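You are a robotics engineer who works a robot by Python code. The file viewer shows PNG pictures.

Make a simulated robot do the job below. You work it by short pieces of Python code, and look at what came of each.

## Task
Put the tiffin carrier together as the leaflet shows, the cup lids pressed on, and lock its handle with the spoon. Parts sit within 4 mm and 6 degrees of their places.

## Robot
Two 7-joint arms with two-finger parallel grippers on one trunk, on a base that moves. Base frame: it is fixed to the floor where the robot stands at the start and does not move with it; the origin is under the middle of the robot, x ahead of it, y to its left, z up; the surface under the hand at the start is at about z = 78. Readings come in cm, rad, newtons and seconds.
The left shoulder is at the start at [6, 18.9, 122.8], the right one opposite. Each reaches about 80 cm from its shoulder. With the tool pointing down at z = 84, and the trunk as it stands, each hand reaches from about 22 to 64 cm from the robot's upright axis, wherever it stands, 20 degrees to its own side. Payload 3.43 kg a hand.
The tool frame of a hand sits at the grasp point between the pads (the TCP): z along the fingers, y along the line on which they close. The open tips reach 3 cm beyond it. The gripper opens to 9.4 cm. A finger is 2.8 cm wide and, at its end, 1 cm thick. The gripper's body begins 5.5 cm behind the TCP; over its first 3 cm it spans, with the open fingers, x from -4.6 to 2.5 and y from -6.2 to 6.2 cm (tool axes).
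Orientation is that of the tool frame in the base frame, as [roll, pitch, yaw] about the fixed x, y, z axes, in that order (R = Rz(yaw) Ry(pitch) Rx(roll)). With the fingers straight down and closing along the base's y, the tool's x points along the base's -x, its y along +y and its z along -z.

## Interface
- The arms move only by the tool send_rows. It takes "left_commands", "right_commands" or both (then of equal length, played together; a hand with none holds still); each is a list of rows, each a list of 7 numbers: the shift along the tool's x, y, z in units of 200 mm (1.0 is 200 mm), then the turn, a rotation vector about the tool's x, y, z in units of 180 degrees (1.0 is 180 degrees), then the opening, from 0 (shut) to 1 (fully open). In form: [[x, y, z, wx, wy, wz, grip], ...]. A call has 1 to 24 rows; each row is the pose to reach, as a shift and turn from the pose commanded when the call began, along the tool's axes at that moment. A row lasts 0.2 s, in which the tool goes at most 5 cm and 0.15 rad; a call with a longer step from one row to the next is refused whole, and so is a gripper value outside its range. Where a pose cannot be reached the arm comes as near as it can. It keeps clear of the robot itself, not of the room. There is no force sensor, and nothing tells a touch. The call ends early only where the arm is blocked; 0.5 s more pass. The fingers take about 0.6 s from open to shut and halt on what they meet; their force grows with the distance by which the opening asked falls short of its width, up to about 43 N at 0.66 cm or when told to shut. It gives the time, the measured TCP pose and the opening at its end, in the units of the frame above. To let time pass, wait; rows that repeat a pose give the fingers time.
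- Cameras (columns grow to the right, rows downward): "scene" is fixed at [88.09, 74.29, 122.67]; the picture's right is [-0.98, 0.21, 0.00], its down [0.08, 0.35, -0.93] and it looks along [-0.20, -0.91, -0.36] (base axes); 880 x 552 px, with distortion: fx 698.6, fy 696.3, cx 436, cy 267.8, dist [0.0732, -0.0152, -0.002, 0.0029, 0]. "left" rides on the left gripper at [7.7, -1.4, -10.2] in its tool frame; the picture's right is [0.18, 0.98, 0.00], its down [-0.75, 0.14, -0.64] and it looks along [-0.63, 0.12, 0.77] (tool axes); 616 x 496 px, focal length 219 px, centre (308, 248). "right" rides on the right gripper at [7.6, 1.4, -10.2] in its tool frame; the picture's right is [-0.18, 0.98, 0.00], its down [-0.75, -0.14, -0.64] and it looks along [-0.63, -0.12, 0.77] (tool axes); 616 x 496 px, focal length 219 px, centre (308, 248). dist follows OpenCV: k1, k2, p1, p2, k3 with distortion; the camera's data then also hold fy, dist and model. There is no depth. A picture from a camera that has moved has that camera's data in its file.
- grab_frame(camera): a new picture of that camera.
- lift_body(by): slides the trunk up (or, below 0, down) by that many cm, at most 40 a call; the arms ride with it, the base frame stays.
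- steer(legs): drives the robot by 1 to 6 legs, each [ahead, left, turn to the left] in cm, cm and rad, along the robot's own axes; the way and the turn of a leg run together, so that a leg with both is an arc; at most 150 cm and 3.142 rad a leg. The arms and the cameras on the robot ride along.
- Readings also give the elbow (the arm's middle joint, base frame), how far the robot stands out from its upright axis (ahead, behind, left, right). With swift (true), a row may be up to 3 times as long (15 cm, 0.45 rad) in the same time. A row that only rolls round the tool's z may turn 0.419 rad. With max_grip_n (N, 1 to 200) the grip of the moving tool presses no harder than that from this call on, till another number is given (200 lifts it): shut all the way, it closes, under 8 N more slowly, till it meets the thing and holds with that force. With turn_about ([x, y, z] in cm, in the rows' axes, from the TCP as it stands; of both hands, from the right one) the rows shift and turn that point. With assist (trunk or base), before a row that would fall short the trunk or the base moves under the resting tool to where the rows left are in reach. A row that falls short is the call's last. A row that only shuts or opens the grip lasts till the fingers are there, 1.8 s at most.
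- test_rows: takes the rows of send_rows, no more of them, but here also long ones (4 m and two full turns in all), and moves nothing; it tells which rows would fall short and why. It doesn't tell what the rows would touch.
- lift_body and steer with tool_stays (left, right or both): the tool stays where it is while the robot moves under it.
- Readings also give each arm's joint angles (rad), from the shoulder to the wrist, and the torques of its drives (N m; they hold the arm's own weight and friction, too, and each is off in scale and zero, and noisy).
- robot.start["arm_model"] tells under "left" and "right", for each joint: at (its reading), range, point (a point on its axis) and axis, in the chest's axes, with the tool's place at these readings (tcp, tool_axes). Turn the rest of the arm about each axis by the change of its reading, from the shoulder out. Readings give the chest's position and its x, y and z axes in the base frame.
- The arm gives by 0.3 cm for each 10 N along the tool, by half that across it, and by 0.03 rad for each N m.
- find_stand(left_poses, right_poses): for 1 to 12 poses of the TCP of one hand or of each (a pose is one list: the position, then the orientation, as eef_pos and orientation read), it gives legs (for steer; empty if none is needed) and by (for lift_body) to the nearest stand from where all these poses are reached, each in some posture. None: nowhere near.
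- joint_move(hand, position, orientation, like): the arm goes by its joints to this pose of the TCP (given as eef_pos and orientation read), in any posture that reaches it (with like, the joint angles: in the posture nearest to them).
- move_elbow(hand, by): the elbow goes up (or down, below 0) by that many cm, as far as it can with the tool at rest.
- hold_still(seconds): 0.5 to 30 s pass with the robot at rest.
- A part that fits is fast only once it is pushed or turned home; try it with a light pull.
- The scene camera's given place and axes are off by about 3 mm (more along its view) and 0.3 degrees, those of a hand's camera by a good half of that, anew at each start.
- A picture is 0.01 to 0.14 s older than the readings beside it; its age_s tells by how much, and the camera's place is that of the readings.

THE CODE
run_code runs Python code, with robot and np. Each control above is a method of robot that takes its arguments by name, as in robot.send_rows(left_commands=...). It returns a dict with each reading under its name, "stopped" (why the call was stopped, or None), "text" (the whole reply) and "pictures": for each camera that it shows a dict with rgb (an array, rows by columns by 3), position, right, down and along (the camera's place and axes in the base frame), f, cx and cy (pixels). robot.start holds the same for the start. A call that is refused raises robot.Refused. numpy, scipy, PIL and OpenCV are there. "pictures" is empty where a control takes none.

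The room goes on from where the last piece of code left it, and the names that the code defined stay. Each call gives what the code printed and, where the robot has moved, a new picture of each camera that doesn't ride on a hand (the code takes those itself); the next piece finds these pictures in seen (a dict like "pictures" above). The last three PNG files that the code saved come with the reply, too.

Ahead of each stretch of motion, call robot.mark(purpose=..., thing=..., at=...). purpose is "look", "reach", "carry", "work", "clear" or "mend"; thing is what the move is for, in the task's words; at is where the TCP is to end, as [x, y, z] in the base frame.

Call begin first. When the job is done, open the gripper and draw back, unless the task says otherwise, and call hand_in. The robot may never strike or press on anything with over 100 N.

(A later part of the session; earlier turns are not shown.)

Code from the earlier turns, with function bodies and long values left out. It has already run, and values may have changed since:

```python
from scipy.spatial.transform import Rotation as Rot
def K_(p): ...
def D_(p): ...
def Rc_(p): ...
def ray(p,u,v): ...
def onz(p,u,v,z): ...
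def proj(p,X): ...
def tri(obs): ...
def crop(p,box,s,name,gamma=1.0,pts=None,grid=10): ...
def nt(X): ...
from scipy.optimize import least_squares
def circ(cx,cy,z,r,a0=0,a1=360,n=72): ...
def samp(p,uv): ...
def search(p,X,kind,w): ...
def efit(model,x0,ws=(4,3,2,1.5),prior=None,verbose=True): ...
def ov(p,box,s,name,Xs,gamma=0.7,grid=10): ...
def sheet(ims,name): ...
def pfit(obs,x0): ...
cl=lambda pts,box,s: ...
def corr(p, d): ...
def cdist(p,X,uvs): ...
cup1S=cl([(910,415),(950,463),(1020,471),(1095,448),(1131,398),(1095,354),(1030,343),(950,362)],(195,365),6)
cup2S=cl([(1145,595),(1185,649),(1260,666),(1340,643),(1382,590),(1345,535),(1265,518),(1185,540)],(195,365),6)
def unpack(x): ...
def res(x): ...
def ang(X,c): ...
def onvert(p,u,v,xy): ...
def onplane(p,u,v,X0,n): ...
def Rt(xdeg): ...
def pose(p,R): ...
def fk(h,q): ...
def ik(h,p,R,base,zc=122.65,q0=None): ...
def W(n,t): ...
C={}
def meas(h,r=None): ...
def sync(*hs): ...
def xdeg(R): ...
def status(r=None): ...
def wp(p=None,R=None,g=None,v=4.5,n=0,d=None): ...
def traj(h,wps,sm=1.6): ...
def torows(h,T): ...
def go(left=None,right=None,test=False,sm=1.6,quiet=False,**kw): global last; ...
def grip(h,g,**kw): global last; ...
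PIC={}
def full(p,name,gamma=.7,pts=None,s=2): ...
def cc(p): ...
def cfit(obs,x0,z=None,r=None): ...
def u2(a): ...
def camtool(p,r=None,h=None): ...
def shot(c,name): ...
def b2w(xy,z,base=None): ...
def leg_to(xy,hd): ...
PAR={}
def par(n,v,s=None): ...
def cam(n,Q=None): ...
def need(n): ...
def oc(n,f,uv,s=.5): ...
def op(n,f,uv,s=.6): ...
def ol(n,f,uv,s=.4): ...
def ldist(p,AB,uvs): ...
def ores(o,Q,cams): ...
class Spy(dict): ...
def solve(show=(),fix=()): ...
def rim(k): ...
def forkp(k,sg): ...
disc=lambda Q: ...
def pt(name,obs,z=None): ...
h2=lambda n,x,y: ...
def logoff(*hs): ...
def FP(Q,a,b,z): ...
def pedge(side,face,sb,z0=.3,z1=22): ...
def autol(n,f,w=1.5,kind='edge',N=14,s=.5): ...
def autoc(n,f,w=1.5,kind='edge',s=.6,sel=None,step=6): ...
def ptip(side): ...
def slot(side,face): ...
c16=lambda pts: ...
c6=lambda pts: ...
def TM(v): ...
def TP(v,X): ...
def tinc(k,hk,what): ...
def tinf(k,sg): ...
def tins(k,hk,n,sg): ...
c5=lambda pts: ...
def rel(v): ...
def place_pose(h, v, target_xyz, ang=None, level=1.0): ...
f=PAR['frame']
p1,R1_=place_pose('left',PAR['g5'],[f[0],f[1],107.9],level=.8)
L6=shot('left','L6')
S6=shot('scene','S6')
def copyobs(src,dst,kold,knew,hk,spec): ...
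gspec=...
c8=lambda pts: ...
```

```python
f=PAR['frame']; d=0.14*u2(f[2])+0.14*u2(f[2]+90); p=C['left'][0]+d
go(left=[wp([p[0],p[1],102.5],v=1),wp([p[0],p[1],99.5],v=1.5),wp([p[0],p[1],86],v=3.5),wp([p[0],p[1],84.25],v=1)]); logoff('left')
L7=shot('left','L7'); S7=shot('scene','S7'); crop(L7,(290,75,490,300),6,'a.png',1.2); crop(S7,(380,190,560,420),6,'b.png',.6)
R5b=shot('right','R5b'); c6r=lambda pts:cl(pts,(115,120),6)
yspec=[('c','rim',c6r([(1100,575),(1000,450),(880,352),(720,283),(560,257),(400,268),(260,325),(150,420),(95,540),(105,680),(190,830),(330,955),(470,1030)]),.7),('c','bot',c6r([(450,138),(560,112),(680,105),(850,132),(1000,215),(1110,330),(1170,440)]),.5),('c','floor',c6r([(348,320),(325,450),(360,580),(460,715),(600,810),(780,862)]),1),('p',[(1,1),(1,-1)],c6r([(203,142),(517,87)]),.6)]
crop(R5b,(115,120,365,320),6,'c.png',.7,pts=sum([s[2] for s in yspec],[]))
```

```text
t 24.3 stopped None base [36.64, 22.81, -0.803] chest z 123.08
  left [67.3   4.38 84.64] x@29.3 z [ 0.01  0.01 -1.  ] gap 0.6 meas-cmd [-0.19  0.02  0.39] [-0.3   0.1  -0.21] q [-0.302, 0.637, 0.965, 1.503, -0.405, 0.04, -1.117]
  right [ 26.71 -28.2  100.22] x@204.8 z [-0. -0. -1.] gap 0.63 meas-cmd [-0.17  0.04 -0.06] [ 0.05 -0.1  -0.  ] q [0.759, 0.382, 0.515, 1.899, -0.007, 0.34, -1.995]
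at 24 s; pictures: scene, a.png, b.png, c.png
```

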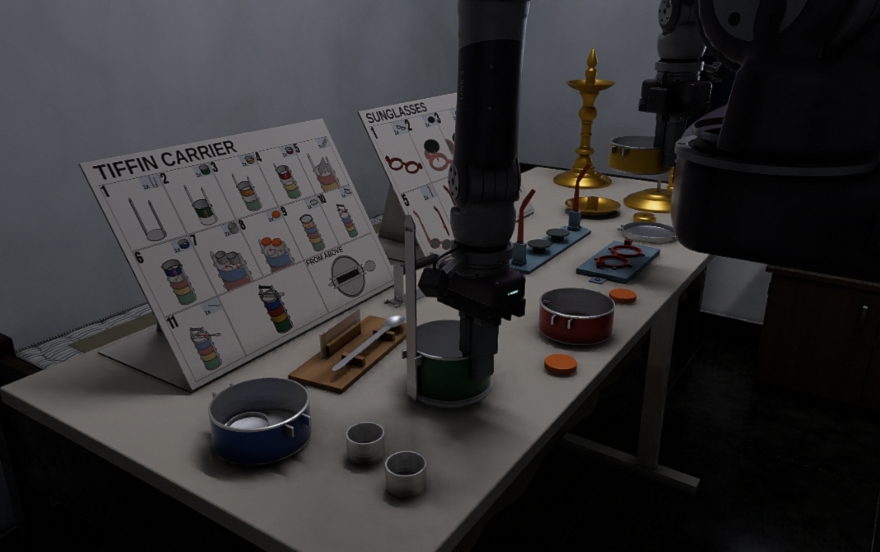

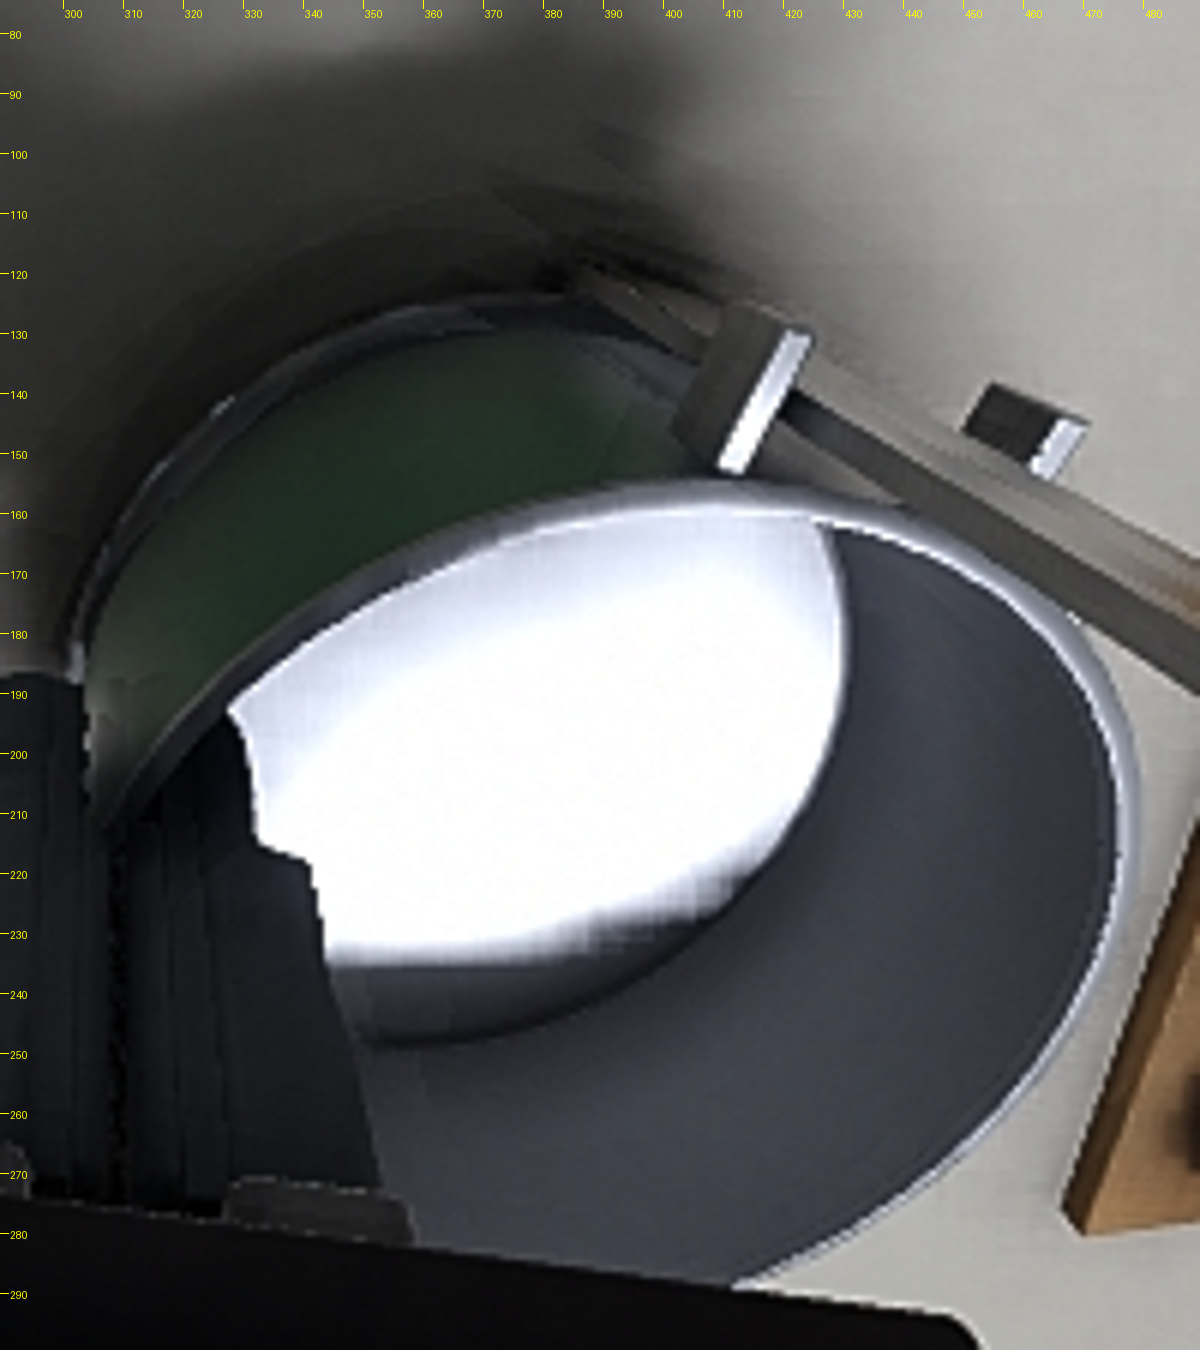

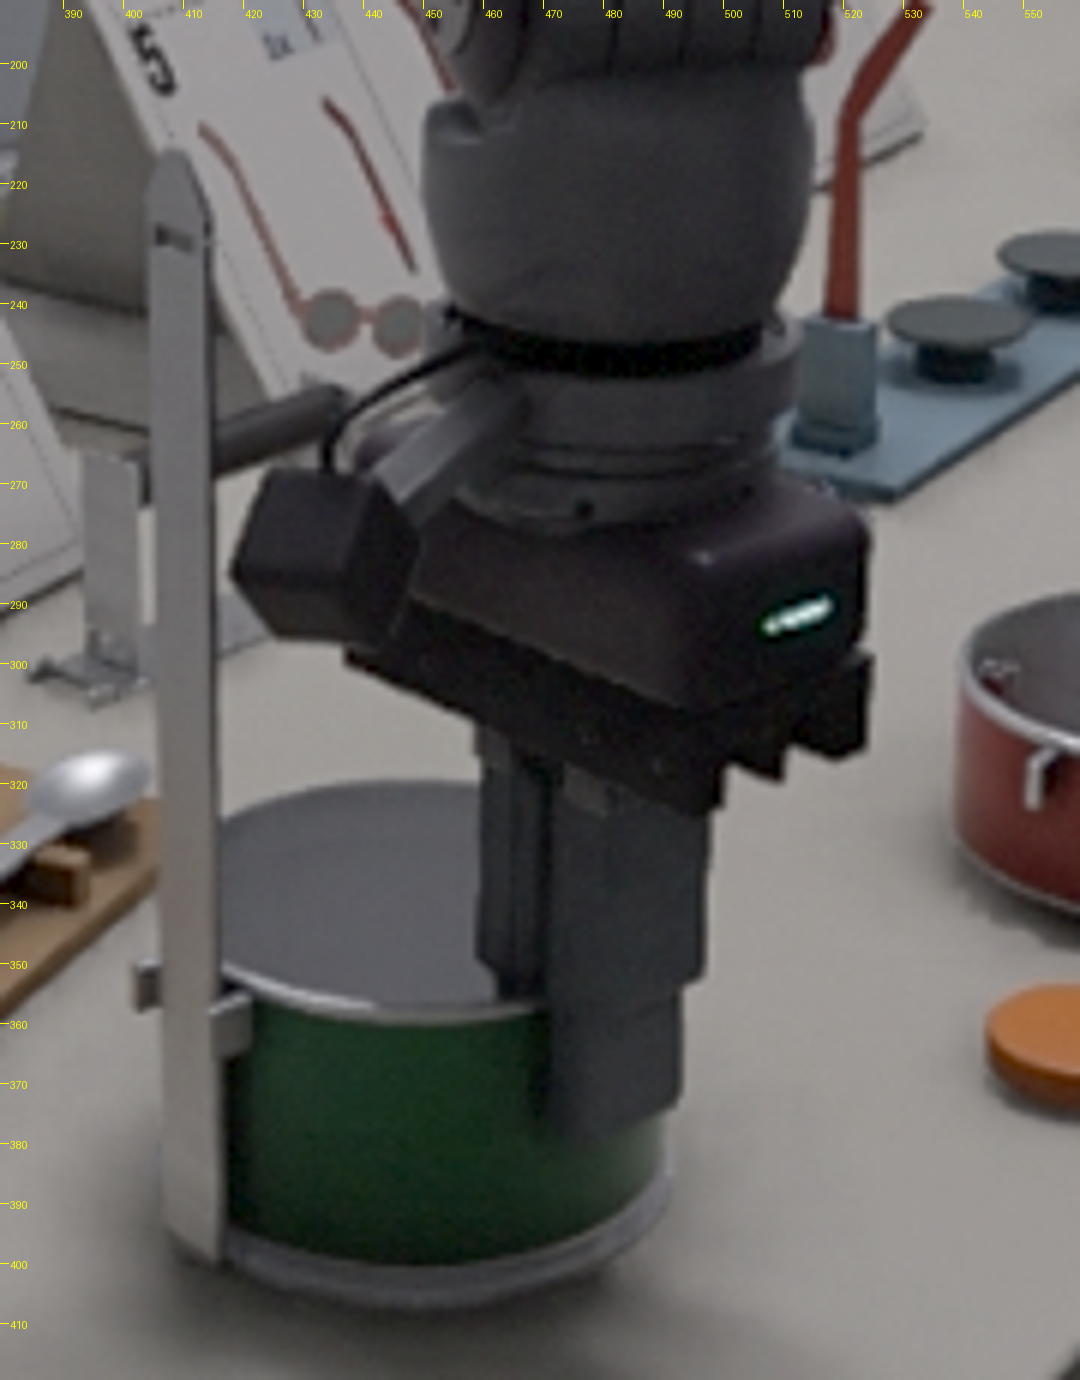

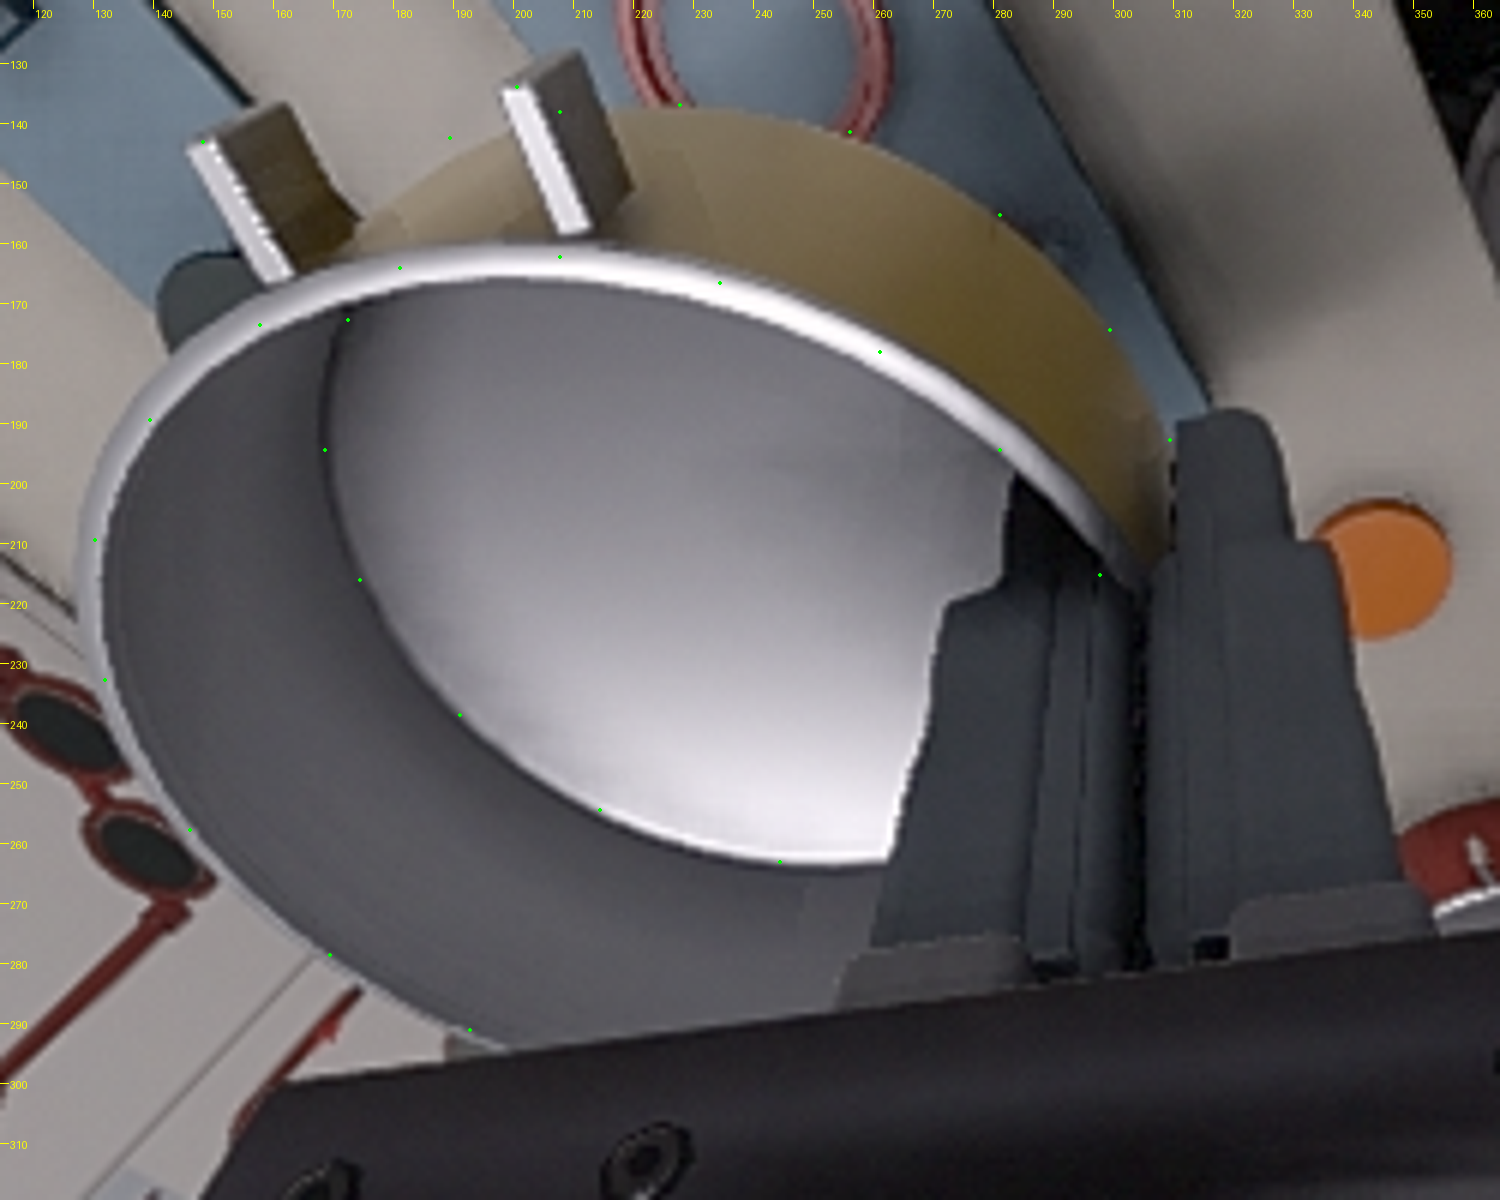

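```python
yspec[0]=('c','rim',yspec[0][2][1:]+c6r([(1080,535)]),.7); yspec[1]=('c','bot',c6r([(400,182),(470,142),(680,105),(850,132),(1000,215),(1110,330),(1170,440)]),.5)
def fit_held(n,spec,hk,x0):
    p=cam(n); Q=dict(PAR)
    def res(v):
        Q['v']=v; o=[]
        for kind,what,uv,s in spec:
            o.append(cdist(p,tinc('v',hk,what)(Q),uv)/s if kind=='c' else (proj(p,tinf('v',what)(Q))-uv).ravel()/s)
        return np.concatenate(o+[np.array(v[3:5])/1.0])
    r=least_squares(res,x0,loss='soft_l1'); print('held',r.x,abs(r.fun).max().round(1)); return r.x
pr=C['right'][0]
y5=fit_held('R5b',yspec,'h',[*(pr+5.1*u2(295)),0,0,205])
f=PAR['frame']
yh,yR=place_pose('right',y5,[f[0]-.1,f[1],106.6],level=.6); print(yh,xdeg(yR))
robot.mark(purpose='clear',thing='green tin',at=[88,10,101])
grip('left',2.6)
pl=C['left'][0]
lp=[wp(d=[0,0,4.5],v=2.5),wp(pl+2.5*u2(115)+[0,0,19]),wp([73,10,106],Rt(36)),wp([88,10,101],Rt(55))]
go(left=lp[:2]+[wp([73,11,105.5],Rt(36))]+lp[3:],right=[wp(n=5),wp([50,-10,108],yR),wp(yh+[0,0,1.5]),wp(yh,v=1.5)],test=True)
```

```text
held [ 28.98 -32.79 100.26  -1.12  -0.01 202.72] 4.0
[ 67.71   4.29 106.67] 206.87782035426483
left gap 2.6 None
20 rows: every row is in reach
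at 25 s; pictures: scene
```

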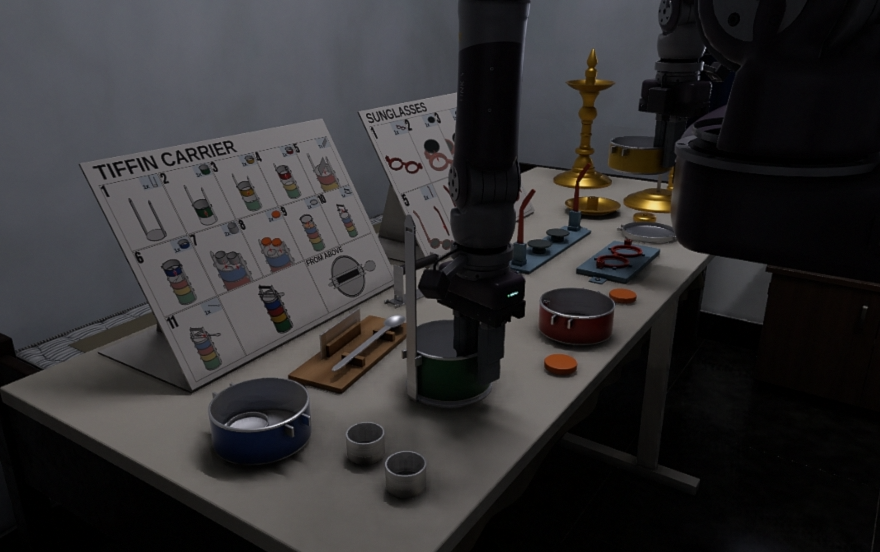

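```python
robot.mark(purpose='carry',thing='yellow tin',at=[float(yh[0]),float(yh[1]),88.4])
go(left=lp[:2]+[wp([73,11,105.5],Rt(36))]+lp[3:],right=[wp(n=5),wp([50,-10,108],yR),wp(yh+[0,0,1.5]),wp(yh,v=1.5)]); logoff('left','right')
R8=shot('right','R8'); S8=shot('scene','S8'); L8=shot('left','L8'); crop(R8,(115,70,365,320),6,'a.png',.7); crop(S8,(380,120,540,280),8,'b.png',.6); full(L8,'c.png',1)
```

```text
t 30.2 stopped None base [36.64, 22.8, -0.803] chest z 123.09
  left [ 88.37   9.89 101.1 ] x@55.0 z [-0. -0. -1.] gap 2.6 meas-cmd [ 0.37 -0.11  0.1 ] [-0.06  0.01  0.  ] q [0.257, 0.628, 0.251, 1.745, 0.002, 0.517, -1.632]
  right [ 67.63   4.29 106.49] x@207.0 z [ 0.  0. -1.] gap 0.63 meas-cmd [-0.08  0.   -0.18] [-0.4  -0.29  0.14] q [-0.794, 0.464, 0.342, 1.649, 0.005, 0.688, -0.489]
at 30 s; pictures: scene, a.png, b.png, c.png
```

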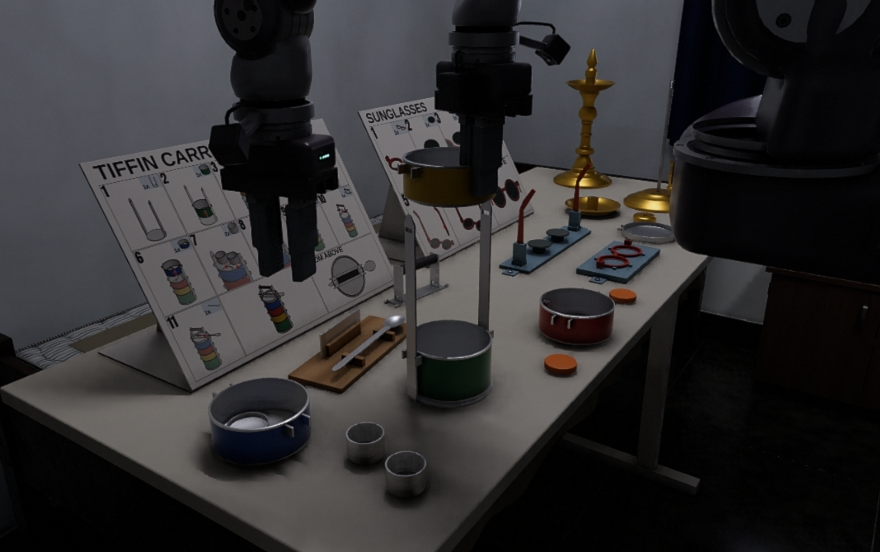

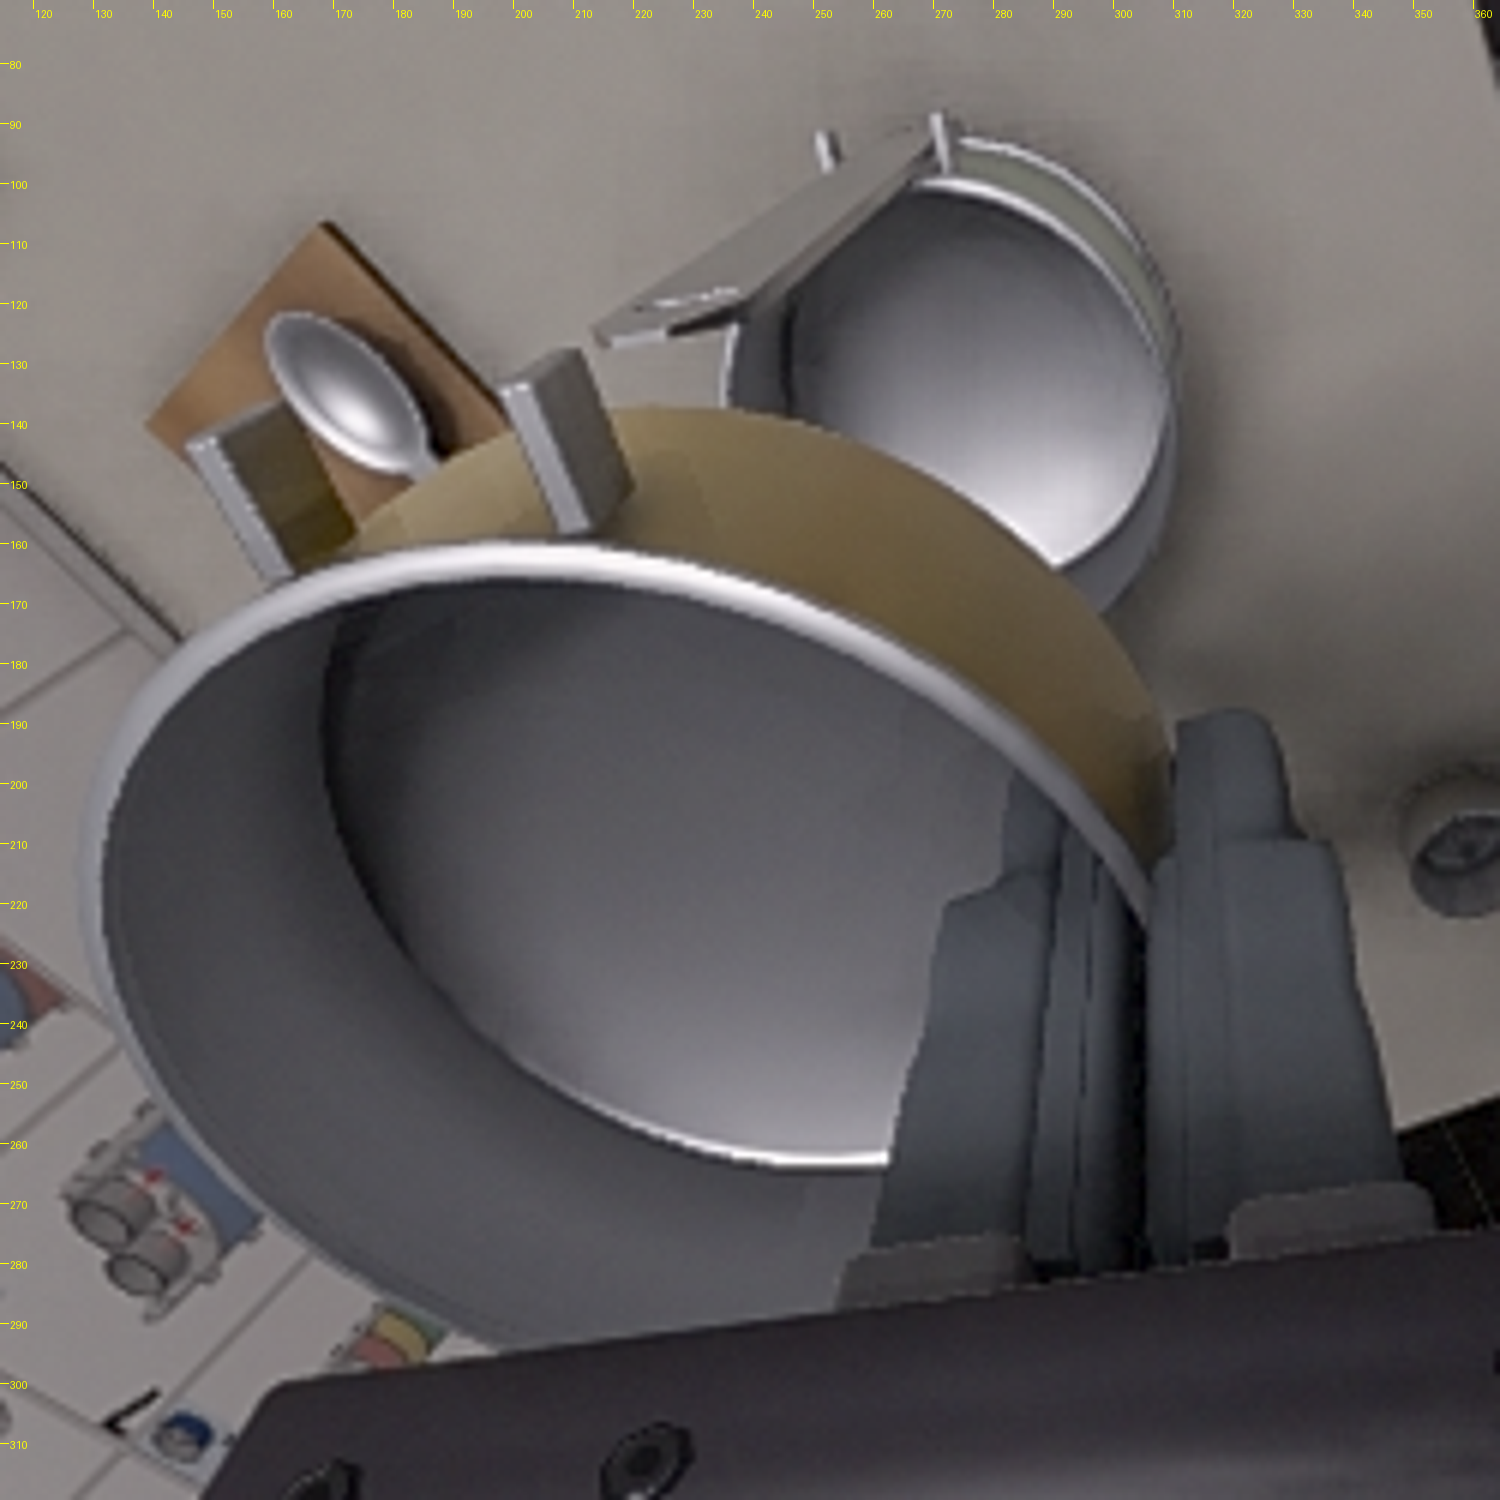

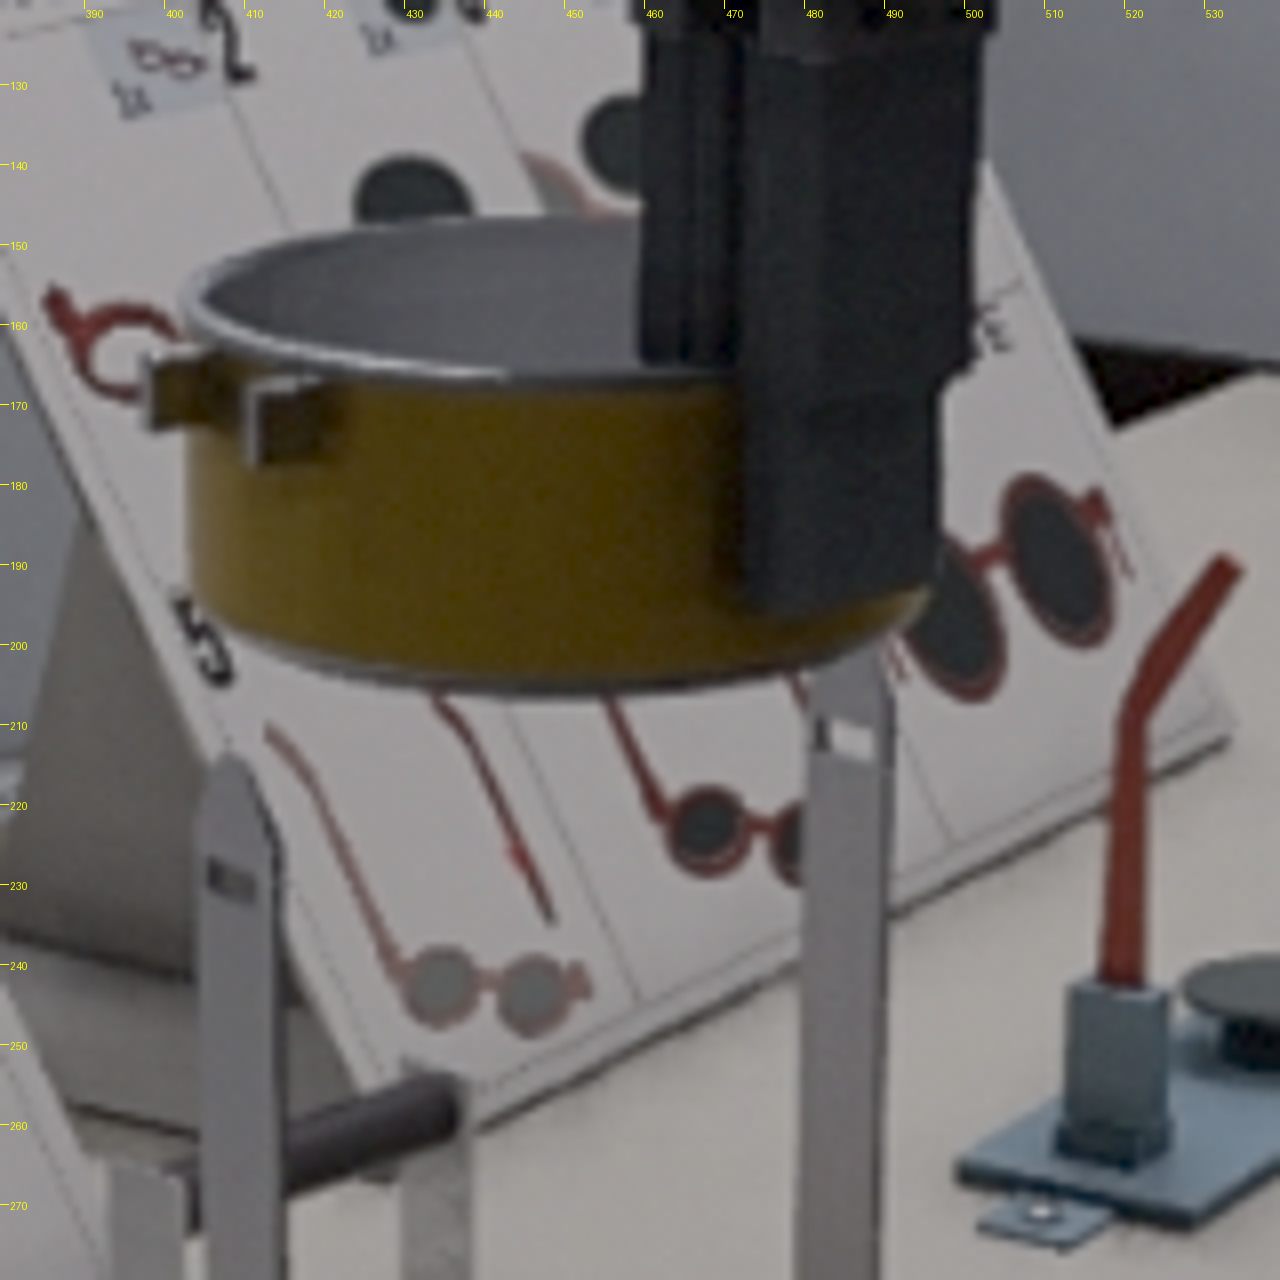

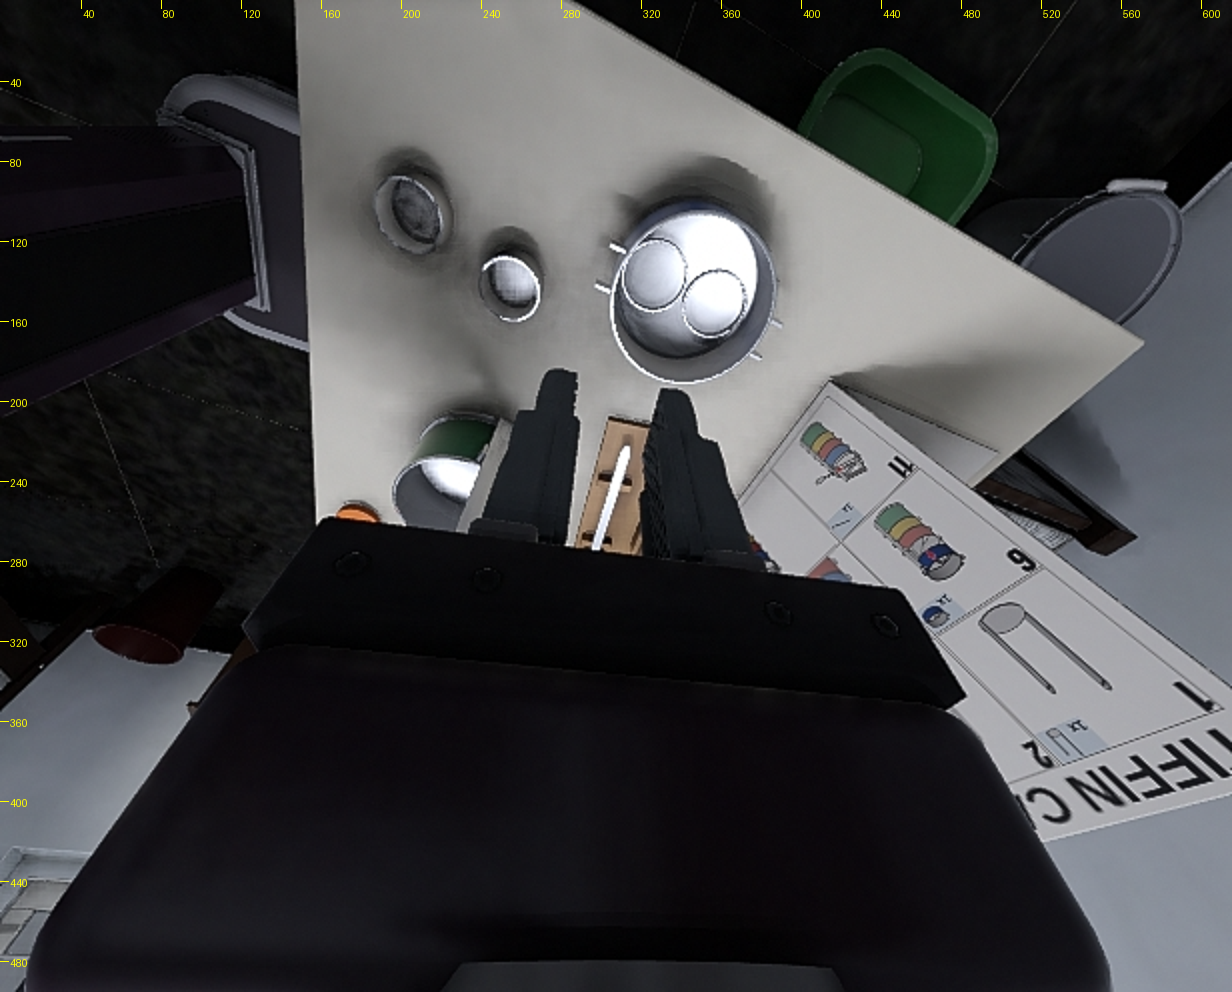

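```python
crop(R8,(200,80,320,180),12,'a.png',.8,grid=5); crop(S8,(390,305,505,412),12,'b.png',.6,grid=5); crop(L8,(180,70,400,200),7,'c.png',1.2)
```

```text
at 30 s; pictures: a.png, b.png, c.png
```

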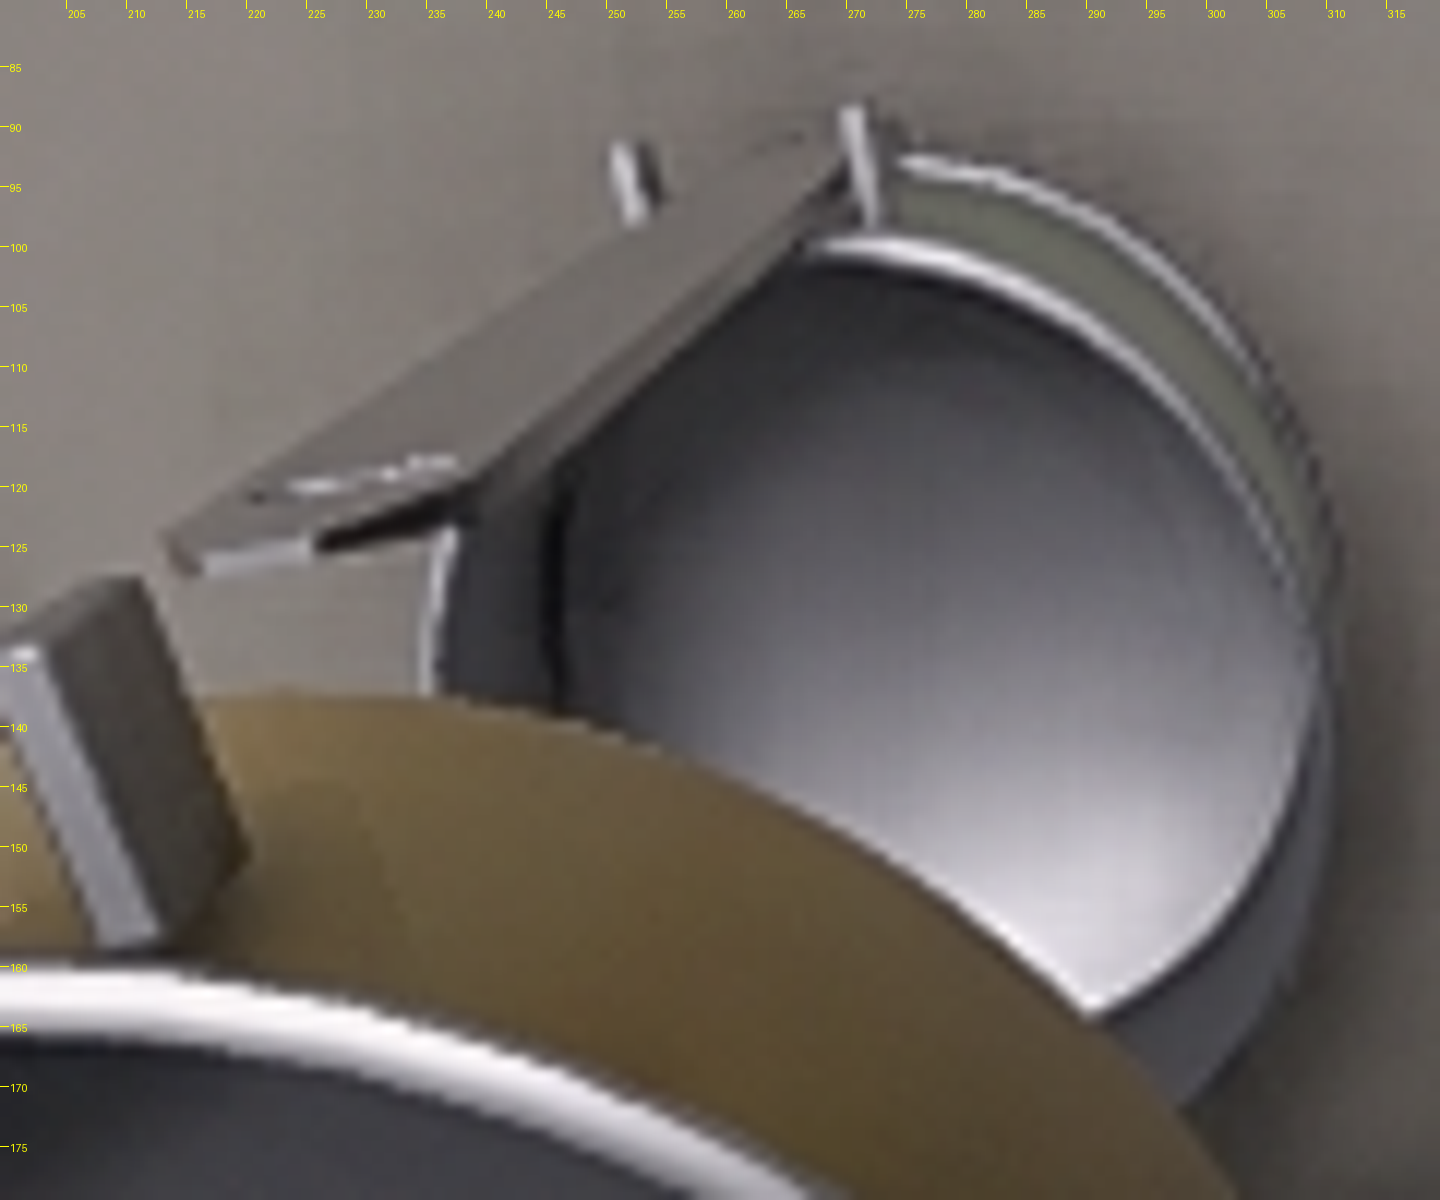

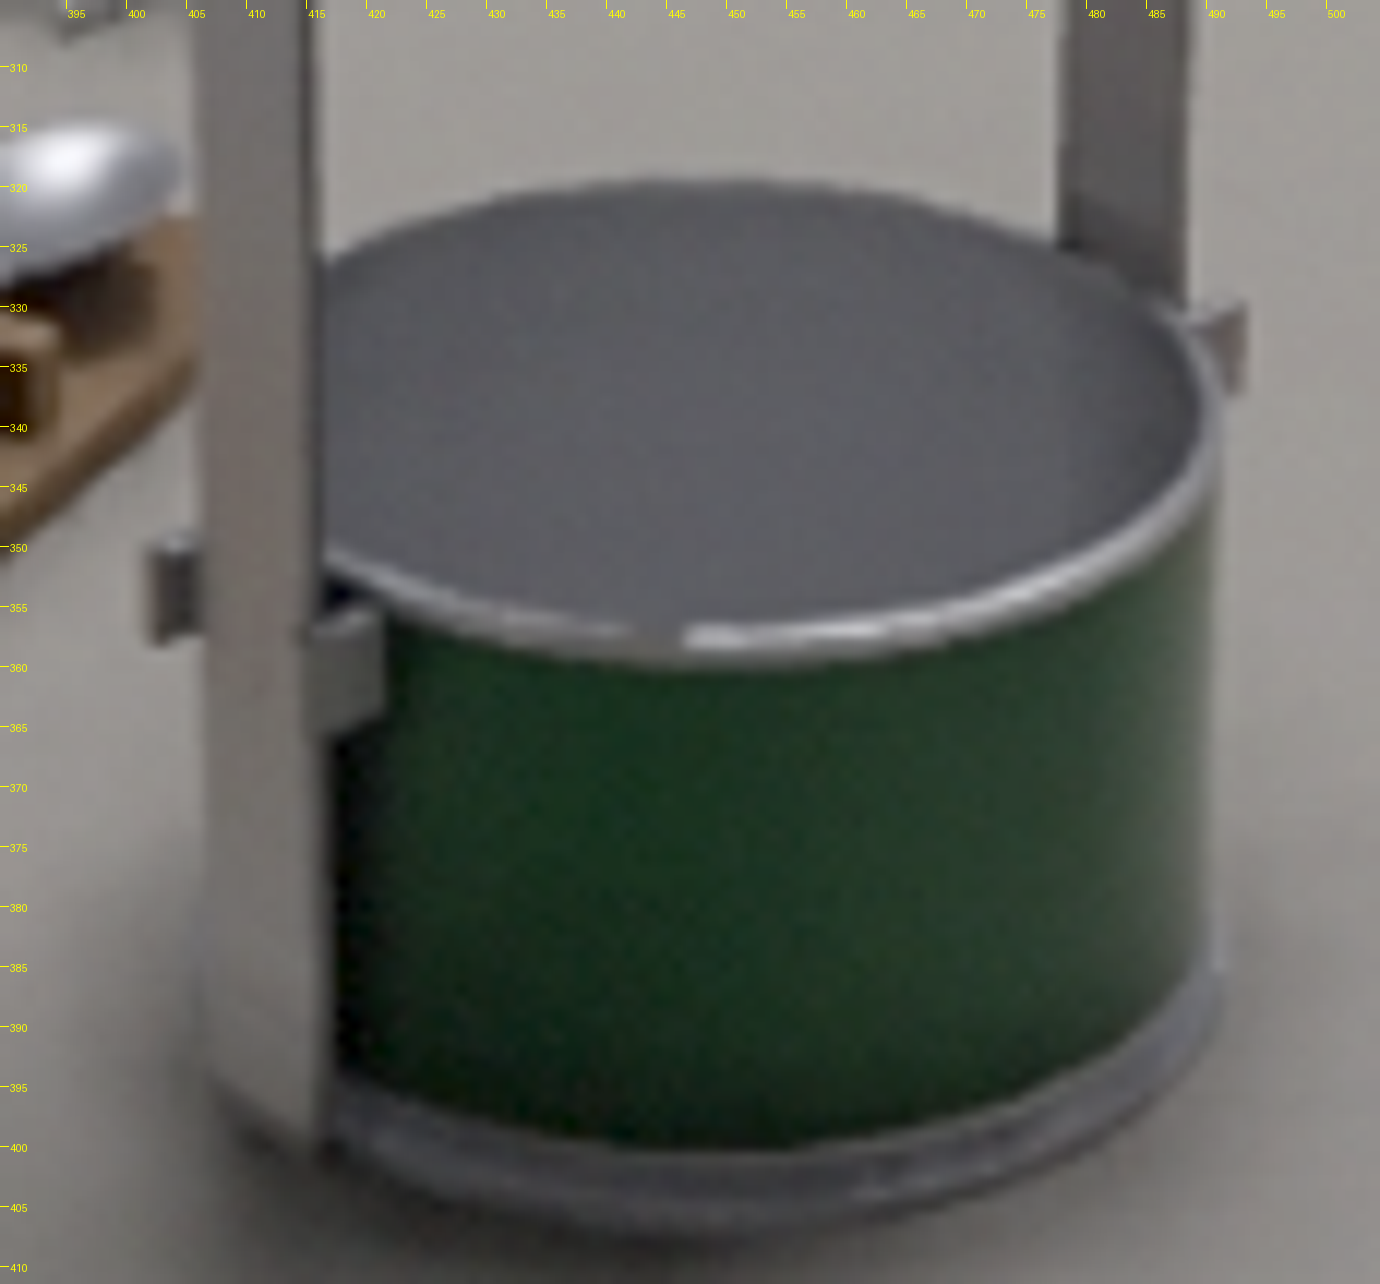

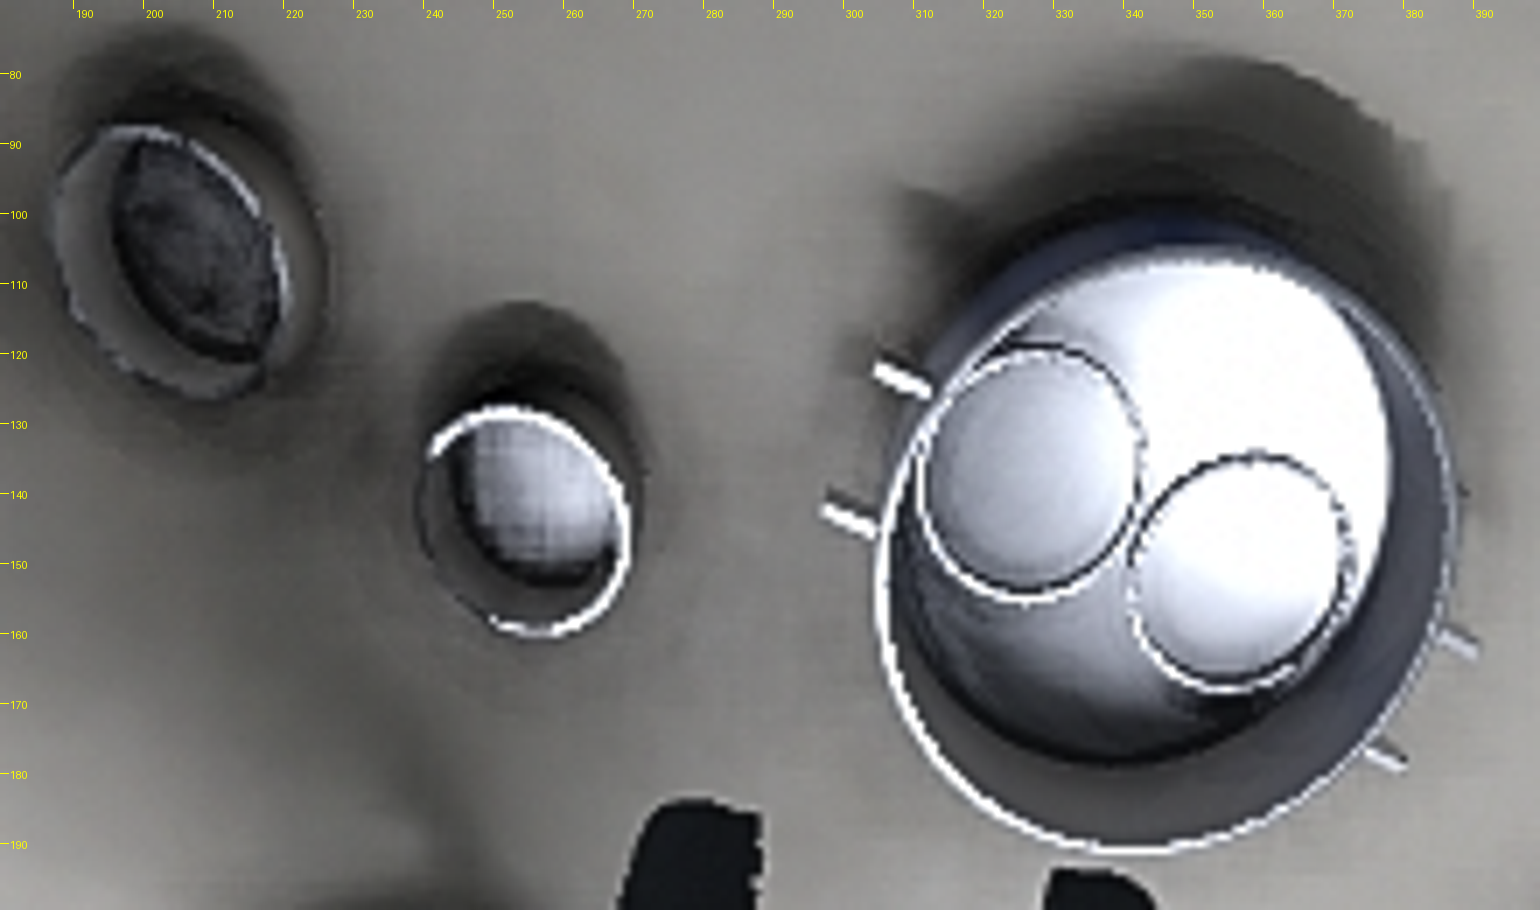

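```python
def FPk(Q,k,a,b,z): f=Q[k]; return np.array([f[0],f[1],Q['zt'][0]+z])+a*u2(f[2])+b*u2(f[2]+90)
def pe(k,side,face,sb,z0=.3,z1=22):
    def f(Q): ri,th,hw=Q['post'][:3]; a=side*(ri+face*th); return [FPk(Q,k,a,sb*hw,z0),FPk(Q,k,a,sb*hw,z1)]
    return f
def pcorner(k,side,sb): return lambda Q:[FPk(Q,k,side*(Q['post'][0]+s*Q['post'][1]),sb*Q['post'][5],Q['post'][3]) for s in(1,0)]
def ptipk(k,side): return lambda Q:[FPk(Q,k,side*(Q['post'][0]+Q['post'][1]/2),0,Q['post'][3])]
def slotk(k,side,face):
    def f(Q):
        ri,th,hw,H,Hs,tw,zs,sw,sh=Q['post']; return [FPk(Q,k,side*(ri+face*th),b*sw,zs+c*sh) for b,c in((-1,1),(1,1),(1,-1),(-1,-1))]
    return f
def scene_posts(n,k,z1=(8,21),z2=(8,21),w=2):
    for side,face,sb,zz in((1,1,-1,z1),(1,0,1,z1),(-1,0,-1,z2),(-1,1,1,z2)):
        if zz: autol(n,pe(k,side,face,sb,*zz),w,s=.5,N=10)
par('F1',PAR['frame']+[-.1,.05,0])
scene_posts('S8','F1'); op('S8',ptipk('F1',1),[(408.2,213.9)],.6)
c12=lambda pts:cl(pts,(200,80),12)
ol('R8',pe('F1',-1,1,-1),c12([(250,478),(420,362),(600,240)]),.6); ol('R8',pe('F1',-1,0,1),c12([(520,485),(640,380),(780,258)]),.5)
op('R8',pcorner('F1',-1,-1),c12([(158,535),(182,578)]),.7)
par('gF',[69.95,-.1,84.2,0,0,25],[3,3,3,.2,.2,30])
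oc('R8',tinc('gF','gh','rim'),c12([(830,245),(940,258),(1060,305),(1170,392),(1260,515),(1318,650),(1328,800),(1290,970),(1200,1085),(440,560),(428,680)]),.6)
op('R8',tinf('gF',[(-1,-1),(-1,1)]),c12([(622,143),(852,104)]))
s12=lambda pts:cl(pts,(390,305),12)
oc('S8',tinc('gF','gh','rim'),s12([(340,556),(480,610),(700,638),(850,632),(1000,600),(1130,545),(1205,450),(1195,345),(1040,242),(900,198),(720,182),(550,192),(400,230)]),.5)
oc('S8',tinc('gF','gh','bot'),s12([(380,1085),(520,1130),(720,1152),(900,1130),(1050,1085),(1150,1020)]),.6)
op('S8',tinf('gF',[(1,-1),(-1,1)]),s12([(158,548),(1238,305)]),.8)
par('y8',[69.9,-.2,106.5,0,0,205]); copyobs(0,'R8',0,'y8','h',yspec)
c8=lambda pts:cl(pts,(380,120),8)
oc('S8',tinc('y8','h','rim'),c8([(190,305),(240,337),(340,364),(480,377),(600,380),(710,376),(240,260),(350,230),(500,217),(620,216)]))
oc('S8',tinc('y8','h','bot'),c8([(225,625),(310,655),(420,676),(560,684),(700,674),(810,650),(890,622)]))
ol('S8',tins('y8','h','S8',-1),c8([(186,460),(189,570)]))
op('S8',tinf('y8',[(-1,1),(-1,-1)]),c8([(147,362),(252,392)]),.7)
c7=lambda pts:cl(pts,(180,70),7)
oc('L8',rim('blue'),c7([(1200,255),(1320,285),(1410,370),(1452,510),(1425,660),(1340,775),(1230,838),(1120,850),(1000,815),(915,730),(882,600),(910,460),(1000,335),(1090,278)]),.6)
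op('L8',forkp('blue',[(1,-1),(1,1),(-1,-1),(-1,1)]),c7([(876,368),(824,510),(1476,652),(1405,768)]),.7)
par('ring',[2.4,2.3,.9])
def ringc(k,s): return lambda Q:circ(*(np.array(Q[k][:2])+s*Q['ring'][0]*u2(Q[k][2])[:2]),Q['zt'][0]+Q['ring'][2],Q['ring'][1],n=240)
oc('L8',ringc('blue',1),c7([(1040,347),(1110,375),(1142,460),(1112,560),(1025,602),(945,560),(920,480)]),.6);oc('L8',ringc('blue',-1),c7([(1255,457),(1325,485),(1352,570),(1310,655),(1225,690),(1152,655),(1132,575),(1175,492)]),.6)
s6=lambda pts:cl(pts,(195,365),6)
oc('S',ringc('blue',-1),s6([(185,355),(250,305),(330,284),(400,292),(438,330)]),.6)
par('cup1',[82,12.5]);par('cup2',[79,18.5]);par('cup',[1.9,3.3])
cupc=lambda k:lambda Q:circ(*Q[k],Q['zt'][0]+Q['cup'][1],Q['cup'][0],n=240)
oc('S',cupc('cup1'),cup1S);oc('S',cupc('cup2'),cup2S)
oc('L8',cupc('cup1'),c7([(435,450),(500,410),(570,428),(620,510),(612,590),(545,633),(495,620),(420,510)]),.6)
oc('L8',cupc('cup2'),c7([(135,130),(210,152),(262,215),(285,290),(260,375),(200,397),(120,360),(70,290),(57,195)]),.6)
oc('S',lambda Q:circ(*Q['cup2'],Q['zt'][0],Q['cup'][0]+.1,n=240),s6([(1165,755),(1210,785),(1262,793),(1320,780),(1370,745)]),1)
solve(show=['dscene','dleft','dright','zt','rr','h','gh','rb','frame','F1','post','gF','y8','blue','ring','cup1','cup2','cup'])
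def rel(v,k):
    f=PAR[k]; d=np.array(v[:2])-f[:2]; return 'along %.2f across %.2f z %.2f tilt %.1f %.1f ang %.1f'%(d@u2(f[2])[:2],d@u2(f[2]+90)[:2],v[2],v[3],v[4],(v[5]-f[2]+90)%180-90)
print(rel(PAR['gF'],'F1'));print(rel(PAR['y8'],'F1'))
```

```text
dscene [-0.1  -0.06 -0.36  0.08 -0.21 -0.08] +- [0.12 0.14 0.17 0.04 0.07 0.05]
dleft [ 0.24  0.24  0.12 -0.06 -0.03  0.05] +- [0.07 0.1  0.11 0.08 0.09 0.09]
dright [ 0.02  0.14  0.28 -0.03 -0.06 -0.02] +- [0.09 0.11 0.12 0.09 0.09 0.09]
zt [77.79] +- [0.14]
rr [5.11] +- [0.01]
h [4.51] +- [0.03]
gh [6.1] +- [0.04]
rb [0.46] +- [0.03]
frame [70.08 -0.14 24.59] +- [0.06 0.07 0.32]
F1 [70.01  0.04 24.6 ] +- [0.06 0.12 0.39]
post [ 5.44  0.28  0.83 23.18 22.1   0.48 21.41  0.6   0.29] +- [0.03 0.02 0.02 0.06 1.   0.04 0.05 0.04 0.03]
gF [69.91 -0.01 84.16 -0.07 -0.   24.82] +- [0.07 0.11 0.15 0.17 0.18 0.51]
y8 [ 69.99  -0.1  106.61  -0.61   0.26 204.86] +- [0.07 0.11 0.14 0.21 0.21 0.28]
blue [ 92.55   6.75 133.24] +- [0.08 0.08 0.29]
ring [2.38 2.25 0.94] +- [0.04 0.02 0.06]
cup1 [81.93 12.09] +- [0.08 0.09]
cup2 [78.7  18.06] +- [0.07 0.09]
cup [1.92 2.57] +- [0.01 0.05]
  bad 98 R8 c [ 2.2 -0.3 -1.1 -0.8 -0.4  1.1  1.2  0.2 -0.3 -0.   0.1  0.2  2.6]
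along -0.11 across -0.01 z 84.16 tilt -0.1 -0.0 ang 0.2
along -0.07 across -0.13 z 106.61 tilt -0.6 0.3 ang 0.3
at 30 s; pictures: none, as the robot has not moved
```

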